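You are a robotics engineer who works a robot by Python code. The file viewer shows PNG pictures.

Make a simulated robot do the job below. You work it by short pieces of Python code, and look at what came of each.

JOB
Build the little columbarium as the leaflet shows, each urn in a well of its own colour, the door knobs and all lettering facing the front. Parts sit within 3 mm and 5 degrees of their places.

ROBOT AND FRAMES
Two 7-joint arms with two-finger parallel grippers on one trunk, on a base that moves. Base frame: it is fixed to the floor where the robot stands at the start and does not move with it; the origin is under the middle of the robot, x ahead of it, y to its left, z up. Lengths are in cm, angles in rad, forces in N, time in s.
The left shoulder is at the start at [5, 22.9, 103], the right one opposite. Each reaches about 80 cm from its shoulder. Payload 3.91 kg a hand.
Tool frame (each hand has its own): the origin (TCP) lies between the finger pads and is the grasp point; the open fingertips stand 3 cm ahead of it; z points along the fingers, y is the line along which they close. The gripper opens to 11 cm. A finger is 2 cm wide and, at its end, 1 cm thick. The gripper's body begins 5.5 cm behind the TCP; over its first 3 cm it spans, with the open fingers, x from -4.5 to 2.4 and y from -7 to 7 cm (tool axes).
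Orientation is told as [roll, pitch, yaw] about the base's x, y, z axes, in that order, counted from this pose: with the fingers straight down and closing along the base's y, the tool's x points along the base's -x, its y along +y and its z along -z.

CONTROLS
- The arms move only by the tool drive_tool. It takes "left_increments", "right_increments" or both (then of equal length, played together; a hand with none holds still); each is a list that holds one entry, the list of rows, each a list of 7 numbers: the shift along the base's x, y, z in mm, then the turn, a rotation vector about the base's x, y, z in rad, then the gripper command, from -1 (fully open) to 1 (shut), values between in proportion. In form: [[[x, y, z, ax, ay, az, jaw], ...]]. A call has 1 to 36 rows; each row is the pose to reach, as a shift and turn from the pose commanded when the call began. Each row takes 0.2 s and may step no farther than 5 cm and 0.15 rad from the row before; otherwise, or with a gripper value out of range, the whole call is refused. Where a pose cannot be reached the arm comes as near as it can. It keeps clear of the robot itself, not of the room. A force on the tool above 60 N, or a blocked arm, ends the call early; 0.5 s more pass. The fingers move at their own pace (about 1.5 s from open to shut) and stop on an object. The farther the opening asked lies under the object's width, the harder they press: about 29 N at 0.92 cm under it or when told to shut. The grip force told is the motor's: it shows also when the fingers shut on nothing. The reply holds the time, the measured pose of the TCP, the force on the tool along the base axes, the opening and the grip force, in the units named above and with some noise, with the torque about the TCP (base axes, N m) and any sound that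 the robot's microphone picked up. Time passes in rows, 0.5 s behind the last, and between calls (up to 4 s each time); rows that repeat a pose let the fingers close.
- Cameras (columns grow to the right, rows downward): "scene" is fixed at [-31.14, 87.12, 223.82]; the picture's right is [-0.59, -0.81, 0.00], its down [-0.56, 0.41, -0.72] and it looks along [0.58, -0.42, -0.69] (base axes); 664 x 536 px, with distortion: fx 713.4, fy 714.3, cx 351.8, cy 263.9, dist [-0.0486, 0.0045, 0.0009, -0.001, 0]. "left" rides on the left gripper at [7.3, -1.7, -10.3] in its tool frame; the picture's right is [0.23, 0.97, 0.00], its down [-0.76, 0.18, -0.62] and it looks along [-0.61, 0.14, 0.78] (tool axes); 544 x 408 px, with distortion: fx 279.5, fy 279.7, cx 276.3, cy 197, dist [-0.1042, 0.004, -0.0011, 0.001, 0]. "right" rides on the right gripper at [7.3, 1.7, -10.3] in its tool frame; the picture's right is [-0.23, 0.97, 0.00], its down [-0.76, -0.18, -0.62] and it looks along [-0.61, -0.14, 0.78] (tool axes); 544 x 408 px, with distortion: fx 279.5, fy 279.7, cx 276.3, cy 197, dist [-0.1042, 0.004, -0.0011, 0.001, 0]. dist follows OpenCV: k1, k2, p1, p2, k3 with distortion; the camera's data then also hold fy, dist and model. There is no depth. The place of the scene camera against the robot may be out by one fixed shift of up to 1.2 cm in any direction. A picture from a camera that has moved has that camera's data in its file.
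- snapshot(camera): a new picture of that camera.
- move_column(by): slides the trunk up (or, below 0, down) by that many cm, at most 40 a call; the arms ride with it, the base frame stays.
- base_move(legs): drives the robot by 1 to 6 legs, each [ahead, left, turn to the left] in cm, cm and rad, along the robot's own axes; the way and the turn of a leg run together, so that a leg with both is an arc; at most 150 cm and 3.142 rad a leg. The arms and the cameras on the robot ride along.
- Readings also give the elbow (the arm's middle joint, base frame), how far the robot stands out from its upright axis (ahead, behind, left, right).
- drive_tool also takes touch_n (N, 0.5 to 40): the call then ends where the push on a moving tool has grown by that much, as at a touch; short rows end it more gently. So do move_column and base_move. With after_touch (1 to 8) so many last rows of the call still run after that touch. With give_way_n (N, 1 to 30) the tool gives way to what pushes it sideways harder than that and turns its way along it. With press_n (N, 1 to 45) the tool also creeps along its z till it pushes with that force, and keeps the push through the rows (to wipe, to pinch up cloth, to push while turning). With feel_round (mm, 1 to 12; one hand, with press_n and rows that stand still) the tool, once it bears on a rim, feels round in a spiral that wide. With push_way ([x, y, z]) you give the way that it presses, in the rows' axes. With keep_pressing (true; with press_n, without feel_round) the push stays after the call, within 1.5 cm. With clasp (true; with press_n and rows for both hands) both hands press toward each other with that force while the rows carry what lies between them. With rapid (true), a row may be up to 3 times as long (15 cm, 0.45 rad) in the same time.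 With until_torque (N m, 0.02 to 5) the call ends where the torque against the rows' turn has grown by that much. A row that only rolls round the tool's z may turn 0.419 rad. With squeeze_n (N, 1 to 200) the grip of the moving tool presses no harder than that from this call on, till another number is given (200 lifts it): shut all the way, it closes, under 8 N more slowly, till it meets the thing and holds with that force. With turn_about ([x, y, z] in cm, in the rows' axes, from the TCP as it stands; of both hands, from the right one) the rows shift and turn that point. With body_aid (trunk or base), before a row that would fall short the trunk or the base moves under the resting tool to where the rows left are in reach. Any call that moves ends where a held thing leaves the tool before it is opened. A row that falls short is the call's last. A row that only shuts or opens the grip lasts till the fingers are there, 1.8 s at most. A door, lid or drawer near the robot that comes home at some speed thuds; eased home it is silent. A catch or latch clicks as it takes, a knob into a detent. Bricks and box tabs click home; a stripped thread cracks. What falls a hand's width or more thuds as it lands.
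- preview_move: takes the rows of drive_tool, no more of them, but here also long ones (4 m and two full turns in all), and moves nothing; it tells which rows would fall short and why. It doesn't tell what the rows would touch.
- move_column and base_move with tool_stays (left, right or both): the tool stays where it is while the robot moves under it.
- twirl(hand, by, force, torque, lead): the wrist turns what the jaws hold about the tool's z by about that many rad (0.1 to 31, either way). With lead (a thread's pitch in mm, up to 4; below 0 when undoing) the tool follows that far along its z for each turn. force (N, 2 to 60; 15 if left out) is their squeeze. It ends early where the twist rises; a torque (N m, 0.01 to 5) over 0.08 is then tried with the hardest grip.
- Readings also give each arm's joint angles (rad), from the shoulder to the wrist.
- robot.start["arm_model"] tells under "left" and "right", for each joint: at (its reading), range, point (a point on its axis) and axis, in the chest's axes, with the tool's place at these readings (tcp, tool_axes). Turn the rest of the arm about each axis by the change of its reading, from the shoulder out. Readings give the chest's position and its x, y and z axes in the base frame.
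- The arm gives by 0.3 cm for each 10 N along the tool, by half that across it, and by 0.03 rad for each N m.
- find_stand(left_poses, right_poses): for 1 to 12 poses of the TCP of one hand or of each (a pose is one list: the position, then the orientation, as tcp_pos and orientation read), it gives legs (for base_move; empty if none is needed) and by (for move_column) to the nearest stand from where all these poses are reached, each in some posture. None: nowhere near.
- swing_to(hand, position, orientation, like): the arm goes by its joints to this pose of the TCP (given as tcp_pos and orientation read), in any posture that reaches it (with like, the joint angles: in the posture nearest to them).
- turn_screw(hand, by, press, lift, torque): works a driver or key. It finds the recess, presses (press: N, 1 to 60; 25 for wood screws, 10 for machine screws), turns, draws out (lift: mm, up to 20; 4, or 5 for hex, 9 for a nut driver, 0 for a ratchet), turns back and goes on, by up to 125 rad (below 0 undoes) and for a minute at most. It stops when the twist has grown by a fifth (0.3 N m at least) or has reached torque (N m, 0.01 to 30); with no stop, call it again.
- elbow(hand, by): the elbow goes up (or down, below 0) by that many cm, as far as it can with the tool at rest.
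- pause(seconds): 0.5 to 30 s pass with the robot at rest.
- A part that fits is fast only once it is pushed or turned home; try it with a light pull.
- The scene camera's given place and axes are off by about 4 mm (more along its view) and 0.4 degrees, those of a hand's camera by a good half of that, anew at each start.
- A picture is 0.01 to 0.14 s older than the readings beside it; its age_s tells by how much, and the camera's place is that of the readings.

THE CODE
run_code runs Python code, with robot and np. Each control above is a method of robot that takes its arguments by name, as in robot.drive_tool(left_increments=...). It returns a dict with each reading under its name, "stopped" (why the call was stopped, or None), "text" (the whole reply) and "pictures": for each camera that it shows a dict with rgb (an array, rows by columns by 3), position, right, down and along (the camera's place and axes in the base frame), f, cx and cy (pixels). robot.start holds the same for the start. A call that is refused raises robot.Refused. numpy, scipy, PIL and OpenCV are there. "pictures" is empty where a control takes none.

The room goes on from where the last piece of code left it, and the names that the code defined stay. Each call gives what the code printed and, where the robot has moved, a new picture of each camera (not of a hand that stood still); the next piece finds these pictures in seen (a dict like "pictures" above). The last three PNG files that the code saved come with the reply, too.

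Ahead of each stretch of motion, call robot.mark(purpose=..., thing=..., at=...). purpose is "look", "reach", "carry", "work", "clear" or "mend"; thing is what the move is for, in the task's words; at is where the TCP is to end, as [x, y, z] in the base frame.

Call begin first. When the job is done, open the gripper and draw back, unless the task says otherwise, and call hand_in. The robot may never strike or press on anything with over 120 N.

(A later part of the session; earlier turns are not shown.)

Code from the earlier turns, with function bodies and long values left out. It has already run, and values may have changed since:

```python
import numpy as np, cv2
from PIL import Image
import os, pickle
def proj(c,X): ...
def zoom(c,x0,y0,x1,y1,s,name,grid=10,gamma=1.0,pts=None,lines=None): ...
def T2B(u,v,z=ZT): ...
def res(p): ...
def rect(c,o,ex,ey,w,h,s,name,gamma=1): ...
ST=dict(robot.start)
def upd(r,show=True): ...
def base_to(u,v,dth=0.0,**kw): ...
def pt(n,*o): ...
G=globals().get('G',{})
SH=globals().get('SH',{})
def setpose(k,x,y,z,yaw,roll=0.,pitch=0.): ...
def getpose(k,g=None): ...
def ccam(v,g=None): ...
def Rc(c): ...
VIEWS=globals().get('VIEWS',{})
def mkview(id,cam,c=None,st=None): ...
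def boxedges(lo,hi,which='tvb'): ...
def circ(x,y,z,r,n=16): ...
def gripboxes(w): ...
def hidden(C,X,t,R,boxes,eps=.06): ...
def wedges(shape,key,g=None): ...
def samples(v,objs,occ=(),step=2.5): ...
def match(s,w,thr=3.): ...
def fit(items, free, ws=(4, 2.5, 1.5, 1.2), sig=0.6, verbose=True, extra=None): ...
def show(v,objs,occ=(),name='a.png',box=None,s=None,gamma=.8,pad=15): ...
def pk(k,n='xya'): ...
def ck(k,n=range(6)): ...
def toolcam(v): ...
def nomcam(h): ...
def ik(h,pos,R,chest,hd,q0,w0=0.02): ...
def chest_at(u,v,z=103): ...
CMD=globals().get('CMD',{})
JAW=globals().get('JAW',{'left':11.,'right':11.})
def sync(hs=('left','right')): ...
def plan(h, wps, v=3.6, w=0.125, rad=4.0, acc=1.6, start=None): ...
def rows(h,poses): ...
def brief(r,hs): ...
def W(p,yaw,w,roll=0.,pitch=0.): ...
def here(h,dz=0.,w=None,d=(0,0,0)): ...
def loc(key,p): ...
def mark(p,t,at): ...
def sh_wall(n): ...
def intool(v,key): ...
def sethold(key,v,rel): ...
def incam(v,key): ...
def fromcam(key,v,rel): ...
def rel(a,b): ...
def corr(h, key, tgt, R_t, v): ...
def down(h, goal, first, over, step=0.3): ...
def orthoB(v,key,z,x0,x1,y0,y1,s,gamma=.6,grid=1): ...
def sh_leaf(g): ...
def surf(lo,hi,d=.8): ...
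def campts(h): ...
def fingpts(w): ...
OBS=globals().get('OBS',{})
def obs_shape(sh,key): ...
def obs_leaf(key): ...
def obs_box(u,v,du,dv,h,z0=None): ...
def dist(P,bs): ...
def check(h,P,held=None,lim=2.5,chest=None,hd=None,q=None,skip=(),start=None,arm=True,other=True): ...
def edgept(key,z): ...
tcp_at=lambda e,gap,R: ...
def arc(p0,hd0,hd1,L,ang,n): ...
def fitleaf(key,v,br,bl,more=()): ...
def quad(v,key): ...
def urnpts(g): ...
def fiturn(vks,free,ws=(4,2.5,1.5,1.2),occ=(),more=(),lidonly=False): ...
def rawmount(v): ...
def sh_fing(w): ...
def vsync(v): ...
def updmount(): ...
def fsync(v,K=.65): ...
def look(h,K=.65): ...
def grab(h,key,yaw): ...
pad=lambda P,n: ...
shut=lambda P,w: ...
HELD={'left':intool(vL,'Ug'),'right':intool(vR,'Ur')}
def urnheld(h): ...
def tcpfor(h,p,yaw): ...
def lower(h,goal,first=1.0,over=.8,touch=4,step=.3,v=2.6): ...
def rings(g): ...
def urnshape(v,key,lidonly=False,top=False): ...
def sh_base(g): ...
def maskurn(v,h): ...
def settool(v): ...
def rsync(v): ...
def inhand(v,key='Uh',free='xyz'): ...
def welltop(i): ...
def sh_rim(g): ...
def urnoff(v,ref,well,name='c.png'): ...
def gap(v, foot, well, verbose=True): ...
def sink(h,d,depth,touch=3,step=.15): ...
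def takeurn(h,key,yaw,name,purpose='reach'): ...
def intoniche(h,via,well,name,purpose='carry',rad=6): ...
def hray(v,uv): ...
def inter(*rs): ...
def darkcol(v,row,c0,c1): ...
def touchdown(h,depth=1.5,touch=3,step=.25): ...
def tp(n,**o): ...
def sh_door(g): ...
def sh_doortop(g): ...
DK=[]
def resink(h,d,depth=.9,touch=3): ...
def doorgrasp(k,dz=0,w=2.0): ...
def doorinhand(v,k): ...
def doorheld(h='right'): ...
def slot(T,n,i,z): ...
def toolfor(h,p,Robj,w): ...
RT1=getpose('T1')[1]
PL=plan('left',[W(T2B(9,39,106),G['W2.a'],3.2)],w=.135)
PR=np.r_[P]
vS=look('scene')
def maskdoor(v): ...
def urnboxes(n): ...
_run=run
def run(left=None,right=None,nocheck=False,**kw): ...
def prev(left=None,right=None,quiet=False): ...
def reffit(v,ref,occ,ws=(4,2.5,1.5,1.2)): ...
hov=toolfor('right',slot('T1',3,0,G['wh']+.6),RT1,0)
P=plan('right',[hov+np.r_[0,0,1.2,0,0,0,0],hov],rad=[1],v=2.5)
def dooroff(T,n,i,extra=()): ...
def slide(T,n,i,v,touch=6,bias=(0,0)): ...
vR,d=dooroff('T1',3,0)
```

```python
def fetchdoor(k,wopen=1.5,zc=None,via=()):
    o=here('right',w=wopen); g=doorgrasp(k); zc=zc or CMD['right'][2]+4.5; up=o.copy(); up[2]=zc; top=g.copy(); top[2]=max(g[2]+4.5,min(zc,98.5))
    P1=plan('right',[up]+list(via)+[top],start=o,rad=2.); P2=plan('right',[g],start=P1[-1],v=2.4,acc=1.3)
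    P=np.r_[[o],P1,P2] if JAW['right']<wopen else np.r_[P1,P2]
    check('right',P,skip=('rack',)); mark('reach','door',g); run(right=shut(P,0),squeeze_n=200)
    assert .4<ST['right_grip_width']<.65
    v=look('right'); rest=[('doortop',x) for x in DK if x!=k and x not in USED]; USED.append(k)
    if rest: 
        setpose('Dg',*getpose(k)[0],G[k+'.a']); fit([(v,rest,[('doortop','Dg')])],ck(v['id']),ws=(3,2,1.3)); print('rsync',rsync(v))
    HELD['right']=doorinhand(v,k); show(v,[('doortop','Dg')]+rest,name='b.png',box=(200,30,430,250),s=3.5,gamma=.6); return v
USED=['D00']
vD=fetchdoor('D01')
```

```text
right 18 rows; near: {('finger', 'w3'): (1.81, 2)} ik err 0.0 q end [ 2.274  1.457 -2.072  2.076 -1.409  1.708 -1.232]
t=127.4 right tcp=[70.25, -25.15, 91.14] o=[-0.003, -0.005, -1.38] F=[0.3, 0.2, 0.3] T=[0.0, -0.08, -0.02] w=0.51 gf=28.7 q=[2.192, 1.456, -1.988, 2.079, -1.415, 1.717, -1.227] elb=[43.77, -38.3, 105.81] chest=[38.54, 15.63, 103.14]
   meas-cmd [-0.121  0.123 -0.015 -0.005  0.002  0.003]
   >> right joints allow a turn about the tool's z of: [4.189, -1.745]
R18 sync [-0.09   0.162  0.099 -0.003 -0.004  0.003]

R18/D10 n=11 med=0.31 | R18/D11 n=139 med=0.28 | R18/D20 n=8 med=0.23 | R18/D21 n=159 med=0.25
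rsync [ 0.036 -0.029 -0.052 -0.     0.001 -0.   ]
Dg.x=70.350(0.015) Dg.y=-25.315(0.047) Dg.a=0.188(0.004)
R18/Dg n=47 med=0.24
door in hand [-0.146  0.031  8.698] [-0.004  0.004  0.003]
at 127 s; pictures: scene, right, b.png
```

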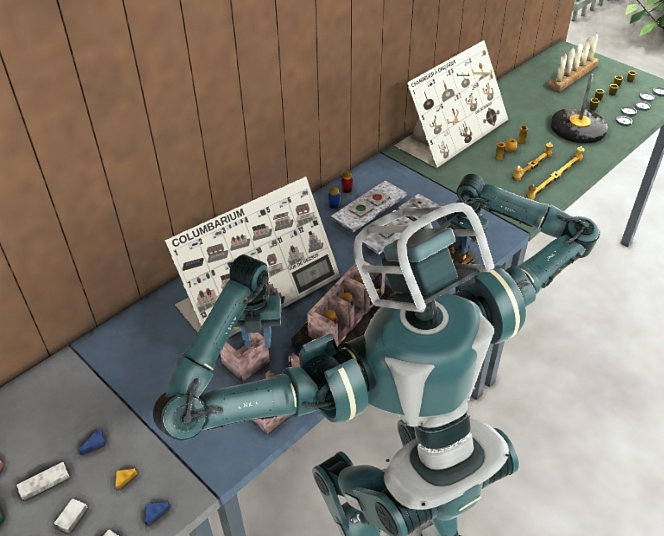

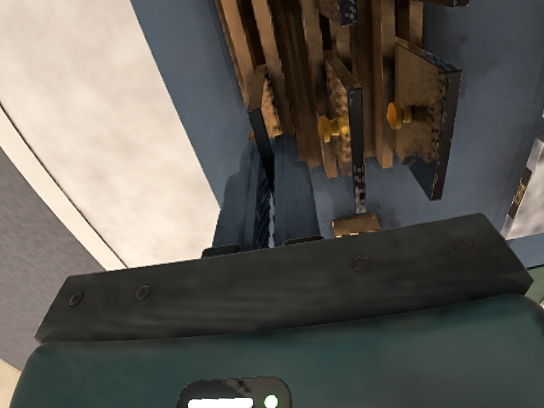

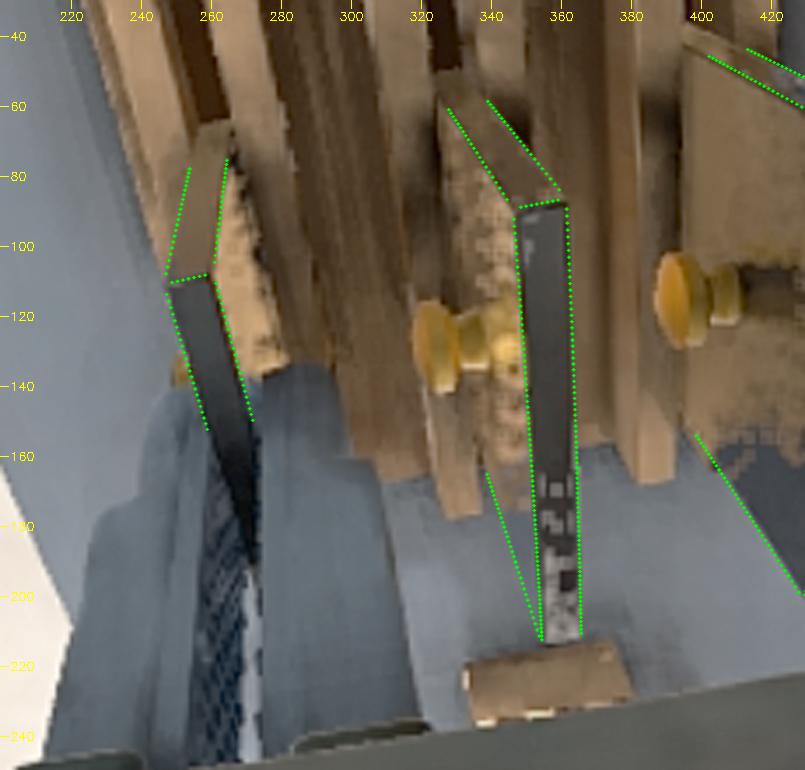

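```python
import inspect
import types
L=[]
for nm,f in list(globals().items()):
    if isinstance(f,types.FunctionType):
        try: L.append(nm+str(inspect.signature(f)))
        except: pass
print('; '.join(L))
print(CMD, JAW)
print(list(OBS.keys()))
print({k:round(v,3) for k,v in G.items() if '.' not in k})
```

```text
crop(img, x0, y0, x1, y1, s, name); least_squares(fun, x0, jac='2-point', bounds=(-inf, inf), method='trf', ftol=1e-08, xtol=1e-08, gtol=1e-08, x_scale=None, loss='linear', f_scale=1.0, diff_step=None, tr_solver=None, tr_options=None, jac_sparsity=None, max_nfev=None, verbose=0, args=(), kwargs=None, callback=None, workers=None); K(c); Rc(c); ray(c, uv); onz(c, uv, z); proj(c, X); tri(obs); avg(cam, n=8); zoom(c, x0, y0, x1, y1, s, name, grid=10, gamma=1.0, pts=None, lines=None); ortho(c, z, x0, x1, y0, y1, s, name=None, gamma=1.0, grid=5, lines=None, pts=None); fk(h, q, full=False); rpy2R(o); R2rpy(R); Rz(a); T2B(u, v, z=81.3); B2T(p); leaf(p); res(p); rect(c, o, ex, ey, w, h, s, name, gamma=1); upd(r, show=True); base_to(u, v, dth=0.0, **kw); pt(n, *o); map_coordinates(input, coordinates, output=None, order=3, mode='constant', cval=0.0, prefilter=True); gaussian_filter(input, sigma, order=0, output=None, mode='reflect', cval=0.0, truncate=4.0, *, radius=None, axes=None); setpose(k, x, y, z, yaw, roll=0.0, pitch=0.0); getpose(k, g=None); ccam(v, g=None); mkview(id, cam, c=None, st=None); boxedges(lo, hi, which='tvb'); circ(x, y, z, r, n=16); gripboxes(w); hidden(C, X, t, R, boxes, eps=0.06); wedges(shape, key, g=None); samples(v, objs, occ=(), step=2.5); match(s, w, thr=3.0); fit(items, free, ws=(4, 2.5, 1.5, 1.2), sig=0.6, verbose=True, extra=None); show(v, objs, occ=(), name='a.png', box=None, s=None, gamma=0.8, pad=15); pk(k, n='xya'); ck(k, n=range(0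, 6)); sh_base(g); sh_wall(n); toolcam(v); nomcam(h); ik(h, pos, R, chest, hd, q0, w0=0.02); chest_at(u, v, z=103); gaussian_filter1d(input, sigma, axis=-1, order=0, output=None, mode='reflect', cval=0.0, truncate=4.0, *, radius=None); sync(hs=('left', 'right')); plan(h, wps, v=3.6, w=0.125, rad=4.0, acc=1.6, start=None); rows(h, poses); brief(r, hs); run(left=None, right=None, nocheck=False, **kw); prev(left=None, right=None, quiet=False); W(p, yaw, w, roll=0.0, pitch=0.0); here(h, dz=0.0, w=None, d=(0, 0, 0)); loc(key, p); mark(p, t, at); intool(v, key); sethold(key, v, rel); incam(v, key); fromcam(key, v, rel); rel(a, b); corr(h, key, tgt, R_t, v); down(h, goal, first, over, step=0.3); orthoB(v, key, z, x0, x1, y0, y1, s, gamma=0.6, grid=1); f(h, K=0.65); sh_leaf(g); surf(lo, hi, d=0.8); campts(h); fingpts(w); obs_shape(sh, key); obs_leaf(key); obs_box(u, v, du, dv, h, z0=None); dist(P, bs); check(h, P, held=None, lim=2.5, chest=None, hd=None, q=None, skip=(), start=None, arm=True, other=True); edgept(key, z); tcp_at(e, gap, R); arc(p0, hd0, hd1, L, ang, n); fitleaf(key, v, br, bl, more=()); quad(v, key); rings(g); urnpts(g); urnshape(v, key, lidonly=False, top=False); fiturn(vks, free, ws=(4, 2.5, 1.5, 1.2), occ=(), more=(), lidonly=False); rawmount(v); sh_fing(w); vsync(v); updmount(); fsync(v, K=0.65); rsync(v); look(h, K=0.65); grab(h, key, yaw); pad(P, n); shut(P, w); urnheld(h); tcpfor(h, p, yaw); welltop(i); lower(h, goal, first=1.0, over=0.8, touch=4, step=0.3, v=2.6); maskurn(v, h); inhand(v, key='Uh', free='xyz'); settool(v); sh_rim(g); urnoff(v, ref, well, name='c.png'); gap(v, foot, well, verbose=True); sink(h, d, depth, touch=3, step=0.15); takeurn(h, key, yaw, name, purpose='reach'); intoniche(h, via, well, name, purpose='carry', rad=6); hray(v, uv); inter(*rs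); darkcol(v, row, c0, c1); touchdown(h, depth=1.5, touch=3, step=0.25); tp(n, **o); sh_door(g); sh_doortop(g); resink(h, d, depth=0.9, touch=3); doorgrasp(k, dz=0, w=2.0); doorinhand(v, k); doorheld(h='right'); slot(T, n, i, z); toolfor(h, p, Robj, w); maskdoor(v); urnboxes(n); _run(left=None, right=None, **kw); reffit(v, ref, occ, ws=(4, 2.5, 1.5, 1.2)); dooroff(T, n, i, extra=()); slide(T, n, i, v, touch=6, bias=(0, 0)); fetchdoor(k, wopen=1.5, zc=None, via=())
{'left': array([ 62.58 ,  44.02 , 105.97 ,   0.002,  -0.001,   2.552]), 'right': array([ 70.316, -25.14 ,  91.202,  -0.004,  -0.004,  -1.38 ])} {'left': 3.2, 'right': 0.0}
['table', 'wall', 'leaf', 'base', 'w3', 'w2', 'w1', 'blueR', 'redF', 'rack', 'cross', 'slab1', 'slab2', 'roof', 'strut', 'green2']
{'zt': 82.004, 'pitch': 7.41, 'padx': 5.535, 'pady': 5.939, 'padh': 0.6, 'wellr': 1.523, 'wellx': -0.023, 'bh': 2.676, 'bf': 8.471, 'bb': 6.984, 'bw': 14.947, 'wh': 8.501, 'wt': 1.383, 'wback': 3.995, 'wfront': 4.2, 'wtb': 0.977, 'ww': 1.2, 'sill': 0.53, 'gro0': 3.208, 'gro1': 3.937, 'grod': 0.385, 'sillx': 2.536, 'lw': 42.226, 'lh': 30.123, 'lt': 1.048, 'lback': 19.3, 'lz': 0.373, 'ur0': 1.367, 'ur1': 1.874, 'ur2': 1.912, 'ur3': 1.443, 'ur4': 1.4, 'uz1': 2.096, 'uz2': 4.641, 'uz3': 5.51, 'uz4': 6.449, 'udome': 0.2, 'ft1': 0.95, 'ft2': 1.45, 'fx': 1.0, 'fz': 3.0, 'fs': 0.0, 'urf': 1.652, 'uzf': 1.196, 'padz': 3.395, 'dw': 6.755, 'dh': 7.651, 'dt': 0.597, 'rz': 0.5}
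at 127 s; pictures: none, as the robot has not moved
```

```python
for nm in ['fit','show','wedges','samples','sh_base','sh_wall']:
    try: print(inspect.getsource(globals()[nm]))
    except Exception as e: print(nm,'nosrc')
for k,b in OBS.items(): print(k,type(b),len(b), (b[0] if k in('base','slab1','rack','table') else ''))
for c in('scene','right','left'): Image.fromarray(robot.snapshot(camera=c)['pictures'][c]['rgb']).save(c+'.png')
```

```text
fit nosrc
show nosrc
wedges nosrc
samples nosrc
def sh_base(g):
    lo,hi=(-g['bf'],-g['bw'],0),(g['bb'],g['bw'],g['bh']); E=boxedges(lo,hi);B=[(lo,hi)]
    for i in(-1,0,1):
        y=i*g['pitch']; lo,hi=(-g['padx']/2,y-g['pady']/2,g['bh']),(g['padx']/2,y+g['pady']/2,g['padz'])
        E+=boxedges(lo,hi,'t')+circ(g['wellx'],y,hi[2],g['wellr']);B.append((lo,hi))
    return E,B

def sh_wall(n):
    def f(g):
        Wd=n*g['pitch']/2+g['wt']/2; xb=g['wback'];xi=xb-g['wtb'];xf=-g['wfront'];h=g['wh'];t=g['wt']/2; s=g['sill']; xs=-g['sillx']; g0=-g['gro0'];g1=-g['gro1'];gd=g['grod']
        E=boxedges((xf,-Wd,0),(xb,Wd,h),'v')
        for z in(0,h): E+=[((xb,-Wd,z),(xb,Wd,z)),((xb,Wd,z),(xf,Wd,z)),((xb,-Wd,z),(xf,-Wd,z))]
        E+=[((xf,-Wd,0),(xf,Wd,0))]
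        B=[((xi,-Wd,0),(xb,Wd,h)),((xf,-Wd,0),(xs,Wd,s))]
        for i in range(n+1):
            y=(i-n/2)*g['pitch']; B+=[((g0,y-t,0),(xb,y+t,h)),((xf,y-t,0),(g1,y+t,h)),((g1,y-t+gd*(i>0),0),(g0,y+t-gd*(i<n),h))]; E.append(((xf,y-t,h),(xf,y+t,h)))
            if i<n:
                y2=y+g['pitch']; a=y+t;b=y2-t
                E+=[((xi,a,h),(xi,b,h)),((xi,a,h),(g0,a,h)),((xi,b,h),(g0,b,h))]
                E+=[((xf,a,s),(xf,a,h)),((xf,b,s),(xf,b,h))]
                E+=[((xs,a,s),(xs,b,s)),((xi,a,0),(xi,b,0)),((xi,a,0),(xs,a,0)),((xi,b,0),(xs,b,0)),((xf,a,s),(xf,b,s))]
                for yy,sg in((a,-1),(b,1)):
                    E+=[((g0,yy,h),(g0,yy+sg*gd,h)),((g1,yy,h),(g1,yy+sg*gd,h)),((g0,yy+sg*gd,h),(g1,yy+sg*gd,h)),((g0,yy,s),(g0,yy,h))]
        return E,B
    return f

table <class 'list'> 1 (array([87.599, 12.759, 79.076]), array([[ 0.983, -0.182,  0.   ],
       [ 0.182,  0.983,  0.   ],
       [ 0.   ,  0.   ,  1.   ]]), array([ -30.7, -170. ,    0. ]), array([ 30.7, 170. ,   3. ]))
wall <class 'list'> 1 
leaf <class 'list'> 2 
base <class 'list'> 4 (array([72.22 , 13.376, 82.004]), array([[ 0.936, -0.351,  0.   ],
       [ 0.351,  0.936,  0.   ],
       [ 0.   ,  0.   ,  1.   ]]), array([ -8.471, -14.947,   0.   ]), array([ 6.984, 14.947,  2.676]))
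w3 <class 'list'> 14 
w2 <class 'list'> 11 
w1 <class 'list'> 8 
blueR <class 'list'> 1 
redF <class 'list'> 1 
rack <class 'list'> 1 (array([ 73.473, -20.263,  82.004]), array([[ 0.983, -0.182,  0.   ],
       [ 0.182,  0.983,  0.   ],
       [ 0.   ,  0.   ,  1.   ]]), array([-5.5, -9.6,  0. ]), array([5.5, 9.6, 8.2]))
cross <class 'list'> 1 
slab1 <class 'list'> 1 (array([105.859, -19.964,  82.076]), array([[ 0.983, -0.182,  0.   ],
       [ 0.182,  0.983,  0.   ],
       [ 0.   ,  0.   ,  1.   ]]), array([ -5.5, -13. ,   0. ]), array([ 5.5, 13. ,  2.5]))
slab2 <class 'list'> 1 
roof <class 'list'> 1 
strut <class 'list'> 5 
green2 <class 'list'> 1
at 127 s; pictures: scene.png, right.png, left.png
```

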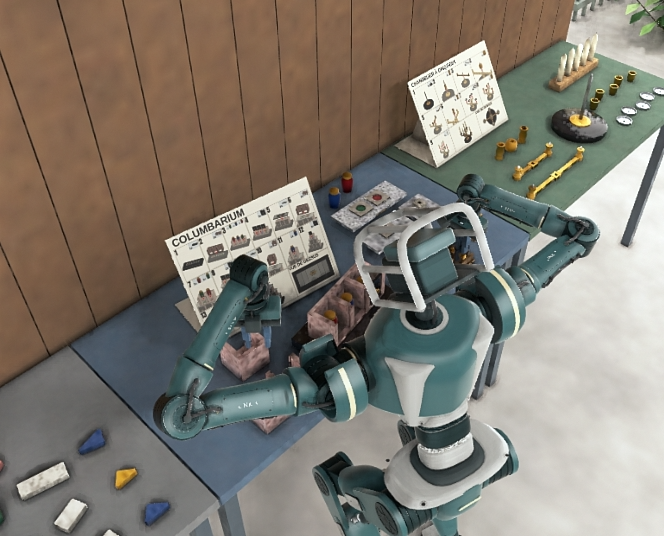

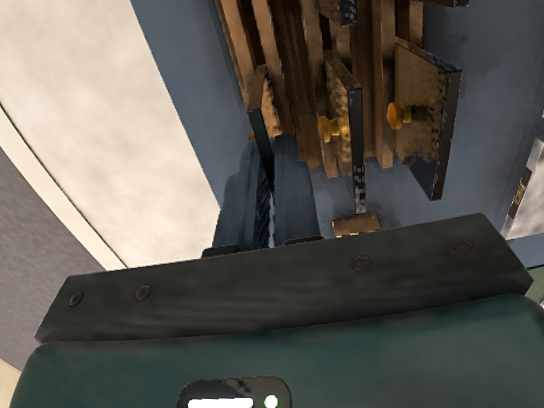

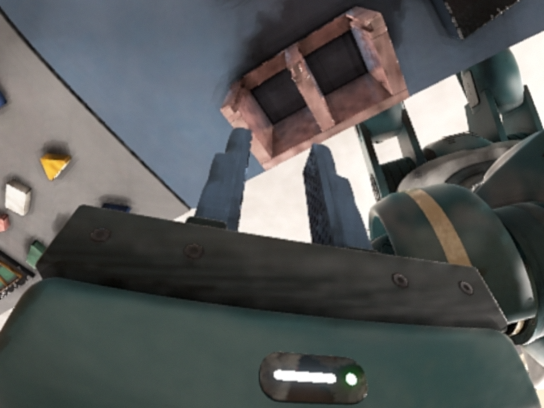

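```python
def doorpath(T,n,i,via=()):
    RT=getpose(T)[1]; hov=toolfor('right',slot(T,n,i,G['wh']+.6),RT,0)
    up=here('right',w=0); up[2]=hov[2]+2.2; top=hov.copy(); top[2]+=2.2
    P1=plan('right',[up]+list(via)+[top],rad=2.); P2=plan('right',[hov],start=P1[-1],v=2.2,acc=1.3); return np.r_[P1,P2]
P=doorpath('T1',3,1); print(np.round(P,2)); check('right',P,held=doorheld(),skip=('rack',)); prev(right=P)
```

```text
[[ 70.32 -25.14  92.3   -0.    -0.    -1.38   0.  ]
 [ 70.32 -25.14  95.41  -0.    -0.    -1.38   0.  ]
 [ 70.32 -25.14  98.91  -0.    -0.    -1.38   0.  ]
 [ 70.32 -25.14 102.41  -0.    -0.    -1.38   0.  ]
 [ 70.24 -23.46 104.97  -0.    -0.    -1.37   0.  ]
 [ 70.07 -19.96 104.98  -0.    -0.    -1.36   0.  ]
 [ 69.91 -16.46 104.98  -0.    -0.    -1.34   0.  ]
 [ 69.75 -12.96 104.98  -0.    -0.    -1.32   0.  ]
 [ 69.58  -9.46 104.98  -0.    -0.    -1.31   0.  ]
 [ 69.42  -5.96 104.98  -0.    -0.    -1.29   0.  ]
 [ 69.26  -2.46 104.98  -0.    -0.    -1.28   0.  ]
 [ 69.09   1.03 104.98  -0.    -0.    -1.26   0.  ]
 [ 68.93   4.53 104.98  -0.    -0.    -1.24   0.  ]
 [ 68.77   8.03 104.98  -0.    -0.    -1.23   0.  ]
 [ 68.62  11.14 104.98  -0.    -0.    -1.21   0.  ]
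 [ 68.57  12.23 104.98  -0.    -0.    -1.21   0.  ]
 [ 68.57  12.23 104.49  -0.    -0.    -1.21   0.  ]
 [ 68.57  12.23 103.28  -0.    -0.    -1.21   0.  ]
 [ 68.57  12.23 102.78  -0.    -0.    -1.21   0.  ]]
right 19 rows; near: {('held', 'table'): (0.8, 0), ('held', 'w3'): (0.6, 18)} ik err 0.0 q end [ 2.331  0.315 -1.697  1.915 -0.847  1.468 -0.505]
19 rows: every row is in reach
at 127 s; pictures: scene
```

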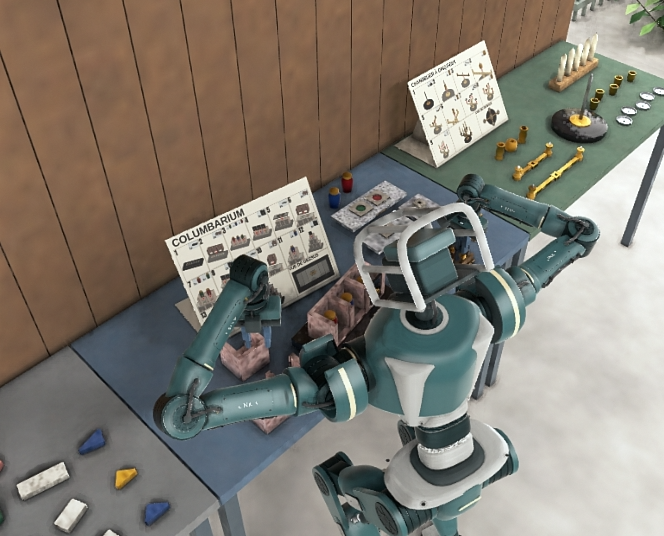

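```python
mark('carry','door',P[-1]); run(right=P)
v,d=dooroff('T1',3,1)
```

```text
t=131.6 right tcp=[68.7, 12.17, 102.64] o=[-0.006, -0.007, -1.211] F=[-0.3, 0.3, -0.7] T=[0.0, 0.02, 0.0] w=0.51 gf=29.4 q=[2.382, 0.305, -1.754, 1.911, -0.808, 1.433, -0.543] elb=[61.99, -16.8, 124.85] chest=[38.53, 15.63, 103.09]
   meas-cmd [ 0.128 -0.062 -0.144 -0.004  0.001 -0.002]
   >> right joints allow a turn about the tool's z of: [4.014, -2.793]
R19 sync [ 0.055  0.003 -0.012 -0.002 -0.004 -0.002]

R19/T1 n=360 med=0.24
rsync [ 0.009 -0.033 -0.024  0.001 -0.    -0.   ]
door - slot [ 0.04  -0.089  0.564] turn [-0.005  0.001 -0.002]
at 132 s; pictures: scene, right, a.png
```

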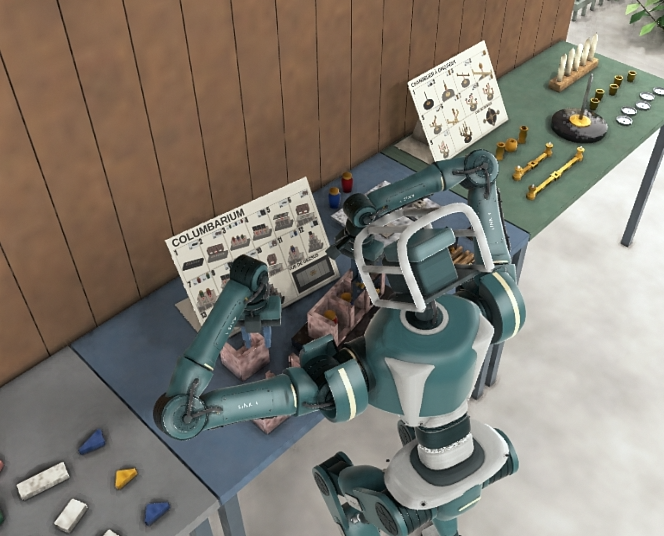

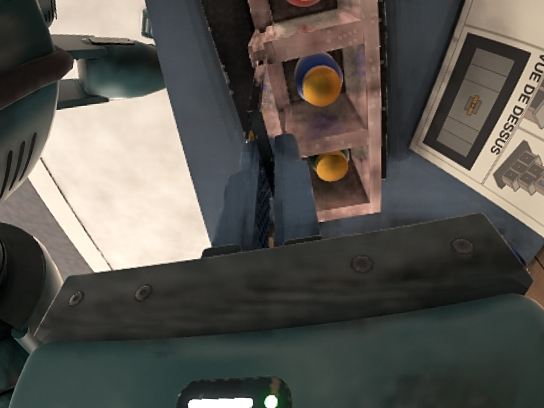

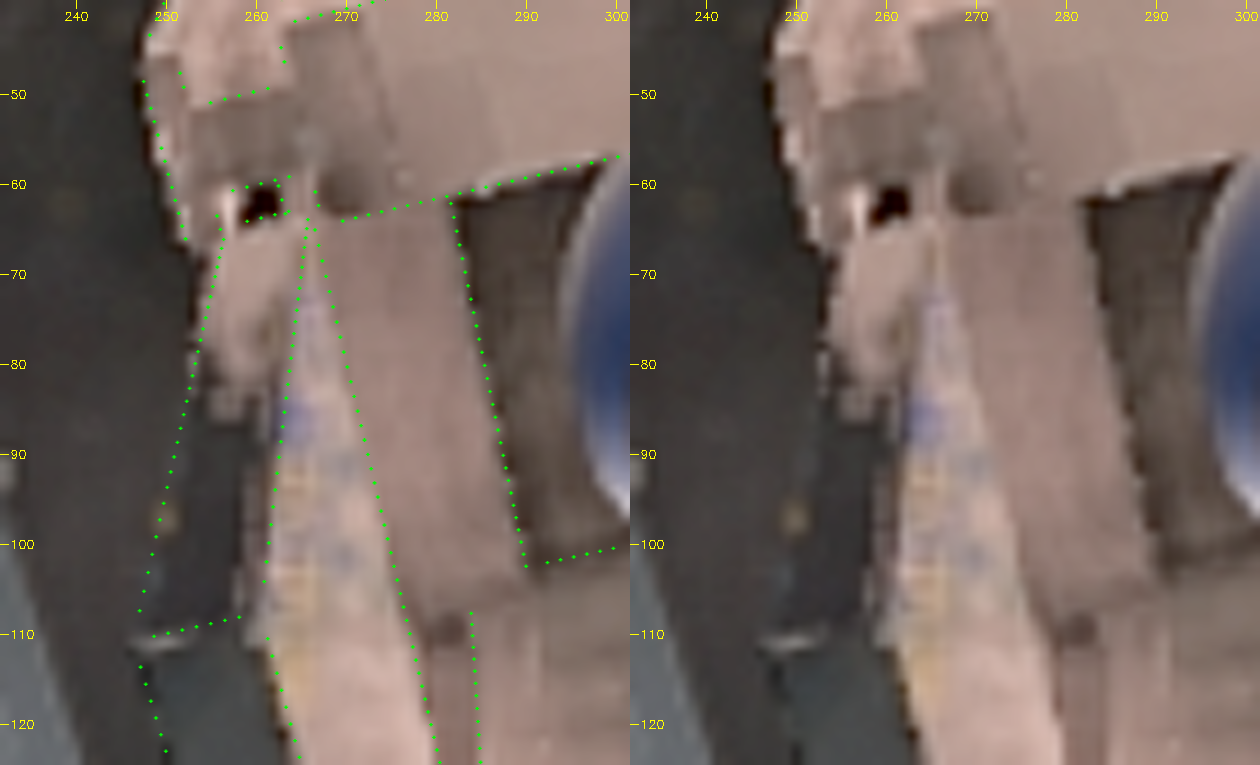

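```python
mark('carry','door',CMD['right'][:3]-np.array([0,0,8.3]))
z=slide('T1',3,1,v)
v,d=dooroff('T1',3,1)
```

```text
t=136.8 right tcp=[68.56, 12.17, 94.41] o=[-0.002, 0.003, -1.209] F=[1.3, -0.1, 1.1] T=[-0.09, -0.08, -0.01] w=0.51 gf=29.4 q=[2.278, 0.278, -1.868, 2.053, -0.972, 1.227, -0.452] elb=[64.29, -16.03, 122.37] chest=[38.53, 15.63, 103.14]
   meas-cmd [-0.012 -0.062  0.726  0.007  0.001 -0.   ]
STOPPED: stopped in row 23 (right hand): the force on the tool changed by as much as was asked; the commanded pose now lies on the row's line, as far along as the tool got
   >> right joints allow a turn about the tool's z of: [3.491, -2.793]
   >> stopped in row 23 (right hand): the force on the tool changed by as much as was asked; the commanded pose now lies on the row's line, as far along as the tool got
door foot now -7.67 from the wall top
R20 sync [ 0.002  0.039  0.007  0.002  0.007 -0.001]

R20/T1 n=290 med=0.34
rsync [ 0.002 -0.05  -0.078  0.    -0.    -0.002]
door - slot [ 0.017  0.047 -7.739] turn [ 0.007 -0.002 -0.003]
at 137 s; pictures: scene, right, a.png
```

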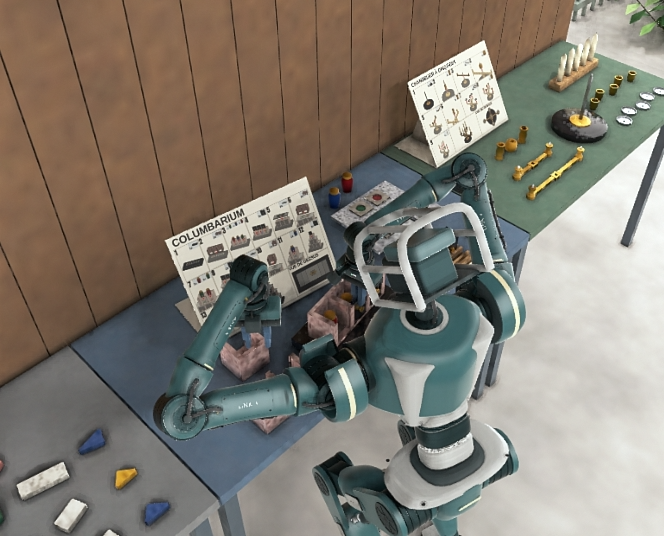

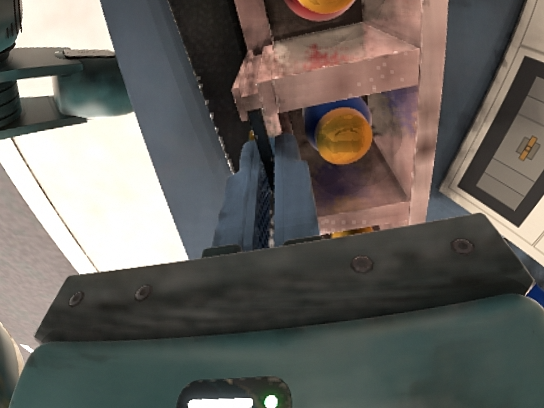

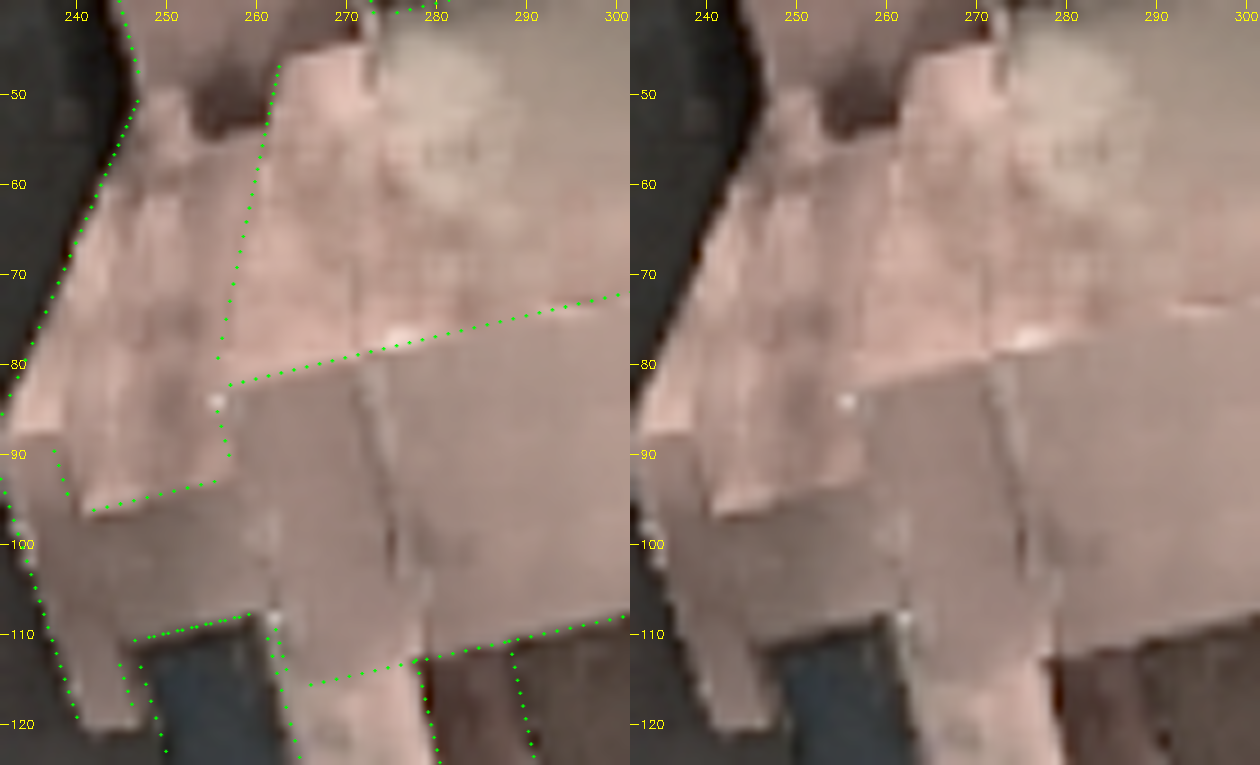

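```python
v=fetchdoor('D10')
P=doorpath('T1',3,2); check('right',P,held=doorheld(),skip=('rack',)); prev(right=P)
```

```text
right 17 rows; near: {('finger', 'w3'): (1.84, 1)} ik err 0.0 q end [ 2.275  1.155 -2.133  2.138 -1.296  1.51  -0.943]
t=141.5 right tcp=[72.51, -15.88, 90.93] o=[0.004, -0.003, -1.387] F=[2.3, 1.0, 0.4] T=[0.02, -0.16, -0.02] w=0.51 gf=29.2 q=[2.269, 1.162, -2.128, 2.145, -1.302, 1.511, -0.941] elb=[50.42, -36.17, 111.05] chest=[38.55, 15.54, 103.0]
   meas-cmd [-0.148 -0.184 -0.225 -0.002 -0.004 -0.   ]
   >> right joints allow a turn about the tool's z of: [4.014, -2.094]
R21 sync [-0.082  0.018 -0.089  0.003 -0.002  0.001]

R21/D20 n=131 med=0.34
rsync [-0.03   0.019 -0.017 -0.001  0.001  0.001]
Dg.x=72.557(0.015) Dg.y=-15.735(0.052) Dg.a=0.184(0.004)
R21/Dg n=53 med=0.34
door in hand [-0.073 -0.024  8.546] [0.002 0.    0.002]
right 19 rows; near: {('held', 'table'): (0.79, 0), ('held', 'w3'): (0.6, 18)} ik err 0.0 q end [ 2.445  0.092 -1.727  1.816 -0.724  1.353 -0.462]
19 rows: every row is in reach
at 142 s; pictures: scene, right, b.png
```

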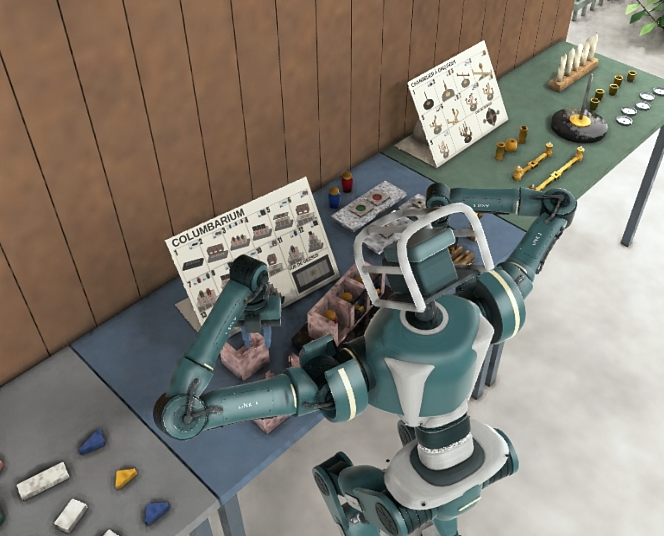

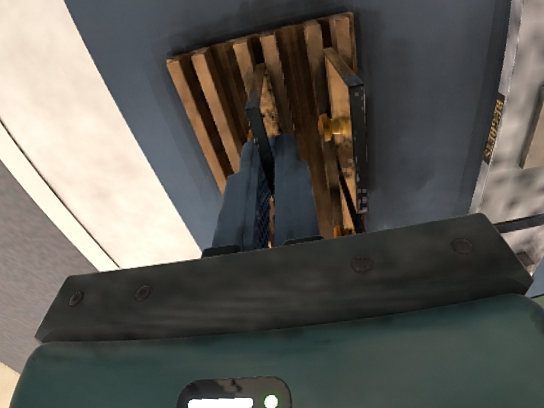

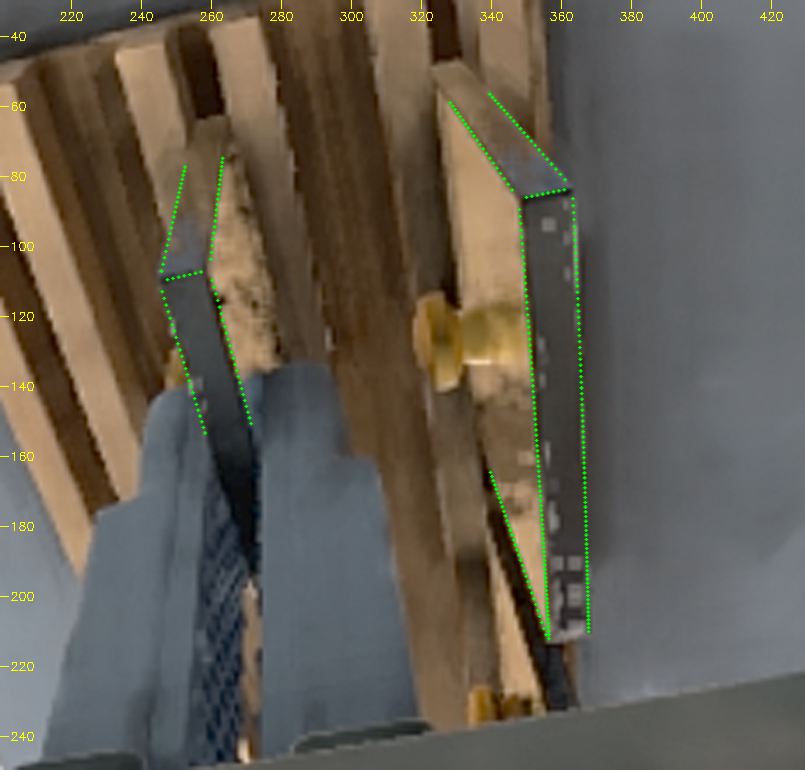

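```python
mark('carry','door',P[-1]); run(right=P)
v,d=dooroff('T1',3,2)
```

```text
t=145.6 right tcp=[66.08, 19.17, 102.5] o=[-0.002, 0.0, -1.208] F=[-0.6, -0.3, -0.5] T=[-0.04, 0.01, 0.0] w=0.51 gf=29.2 q=[2.436, 0.091, -1.726, 1.812, -0.728, 1.358, -0.463] elb=[61.74, -10.25, 126.76] chest=[38.54, 15.53, 103.03]
   meas-cmd [ 0.071  0.093 -0.132 -0.001  0.004  0.002]
   >> right joints allow a turn about the tool's z of: [1.745, -2.793]
R22 sync [ 0.024  0.116  0.015 -0.004 -0.     0.001]

R22/T1 n=325 med=0.17
rsync [ 0.062  0.012  0.001  0.001 -0.    -0.001]
door - slot [0.099 0.085 0.616] turn [-0.001  0.003 -0.   ]
at 146 s; pictures: scene, right, a.png
```

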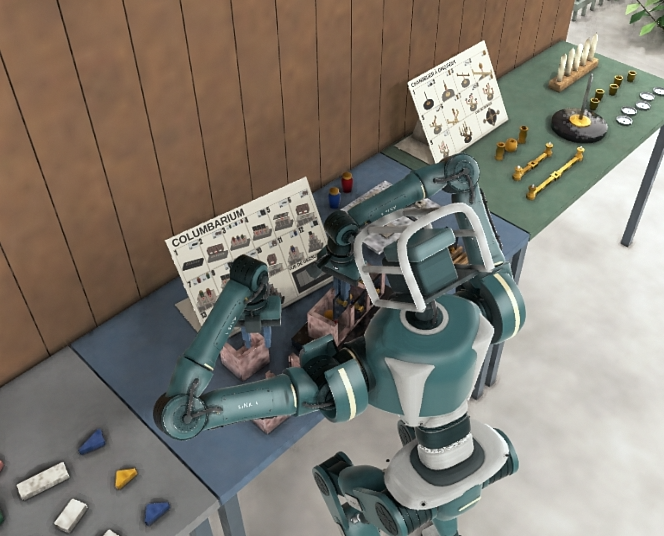

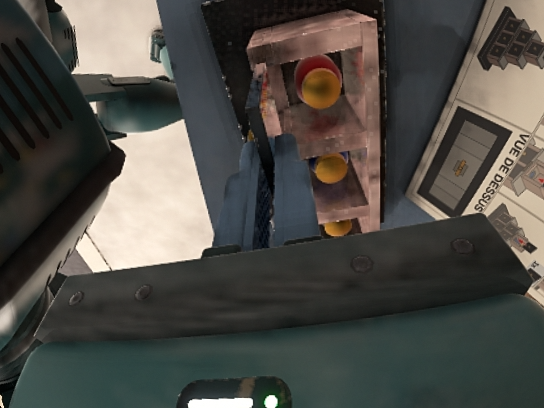

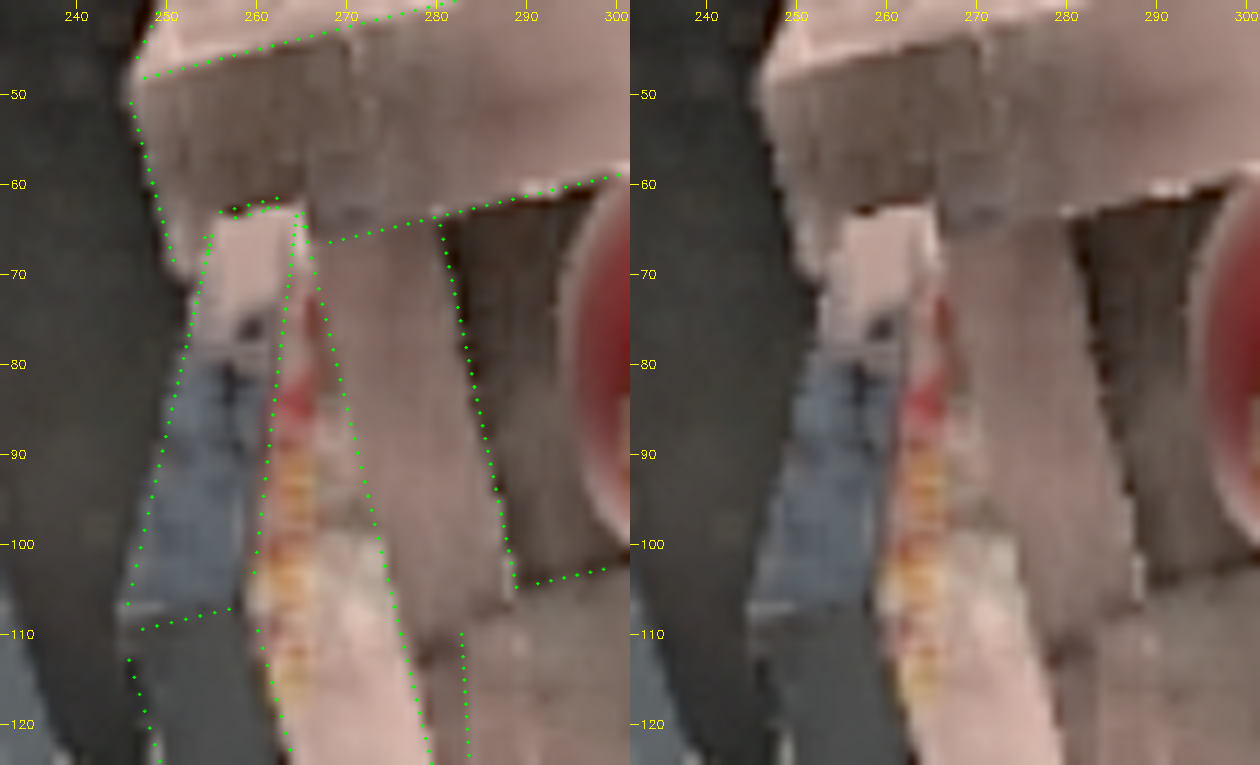

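```python
old=getpose('Dh')[0].copy()
RT=getpose('T1')[1]
# zoomed comparison of the door's top-left corner over the last views
ims=[]
for id in ['R18','R19','R21','R22']:
    zoom(VIEWS[id],236,50,276,125,8,'t.png',gamma=.6); ims.append(np.array(Image.open('t.png')))
os.remove('t.png'); Image.fromarray(np.hstack(ims)).save('a.png')
fit([(v,[('door','Dh')])],pk('Dh','xy'),ws=(3,2,1.3))
print((getpose('Dh')[0]-old)@RT, (getpose('Dh')[0]-slot('T1',3,2,G['wh']))@RT, intool(v,'Dh')[0])
```

```text
Dh.x=66.083(0.011) Dh.y=19.153(0.031)
R22/Dh n=89 med=0.26
[-0.001  0.036  0.   ] [0.099 0.122 0.616] [-0.037 -0.025  8.546]
at 146 s; pictures: a.png
```

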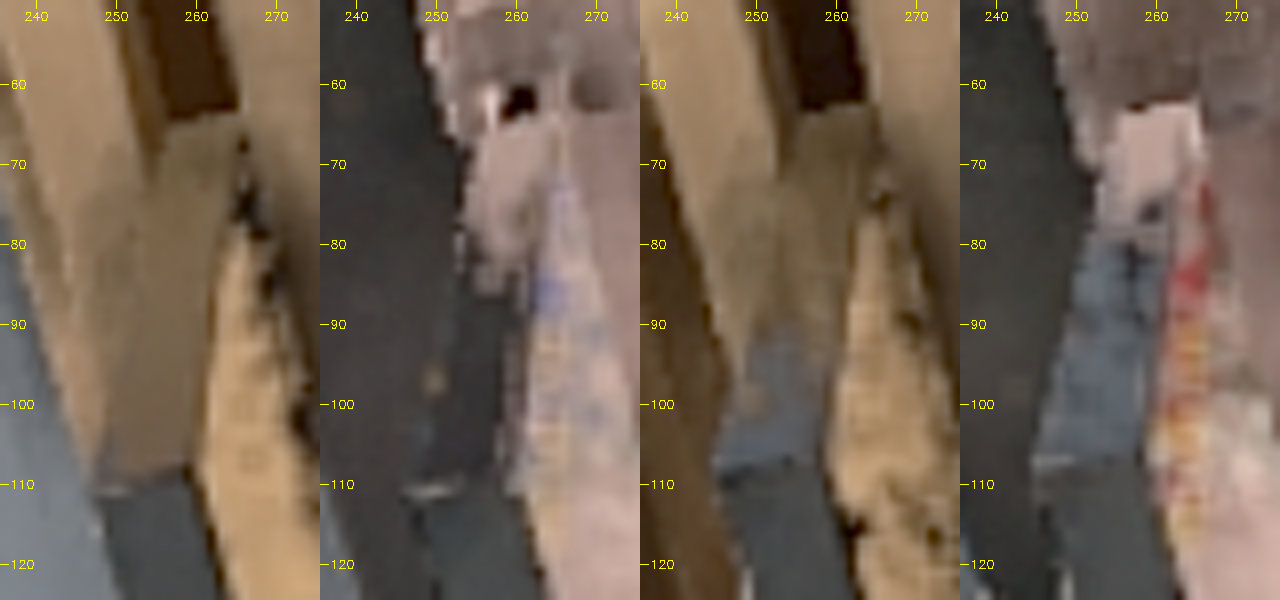

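```python
HELD['right']=intool(v,'Dh')
mark('carry','door',CMD['right'][:3]-np.array([0,0,8.3]))
z=slide('T1',3,2,v)
v,d=dooroff('T1',3,2)
```

```text
t=150.9 right tcp=[65.93, 18.92, 94.11] o=[0.002, 0.001, -1.213] F=[1.2, 2.5, 0.0] T=[-0.03, -0.07, 0.01] w=0.51 gf=29.0 q=[2.363, 0.037, -1.859, 1.955, -0.855, 1.127, -0.386] elb=[63.78, -8.82, 124.75] chest=[38.56, 15.58, 103.09]
   meas-cmd [-0.093 -0.123  0.578  0.001  0.001 -0.003]
STOPPED: stopped in row 23 (right hand): the force on the tool changed by as much as was asked; the commanded pose now lies on the row's line, as far along as the tool got
   >> right joints allow a turn about the tool's z of: [1.92, -2.793]
   >> stopped in row 23 (right hand): the force on the tool changed by as much as was asked; the commanded pose now lies on the row's line, as far along as the tool got
door foot now -7.77 from the wall top
R23 sync [ 0.003 -0.023 -0.012 -0.001  0.001 -0.001]

R23/T1 n=349 med=0.20
rsync [-0.005 -0.061  0.003 -0.001 -0.001  0.001]
door - slot [-0.044 -0.077 -7.783] turn [0.    0.002 0.   ]
at 151 s; pictures: scene, right, a.png
```

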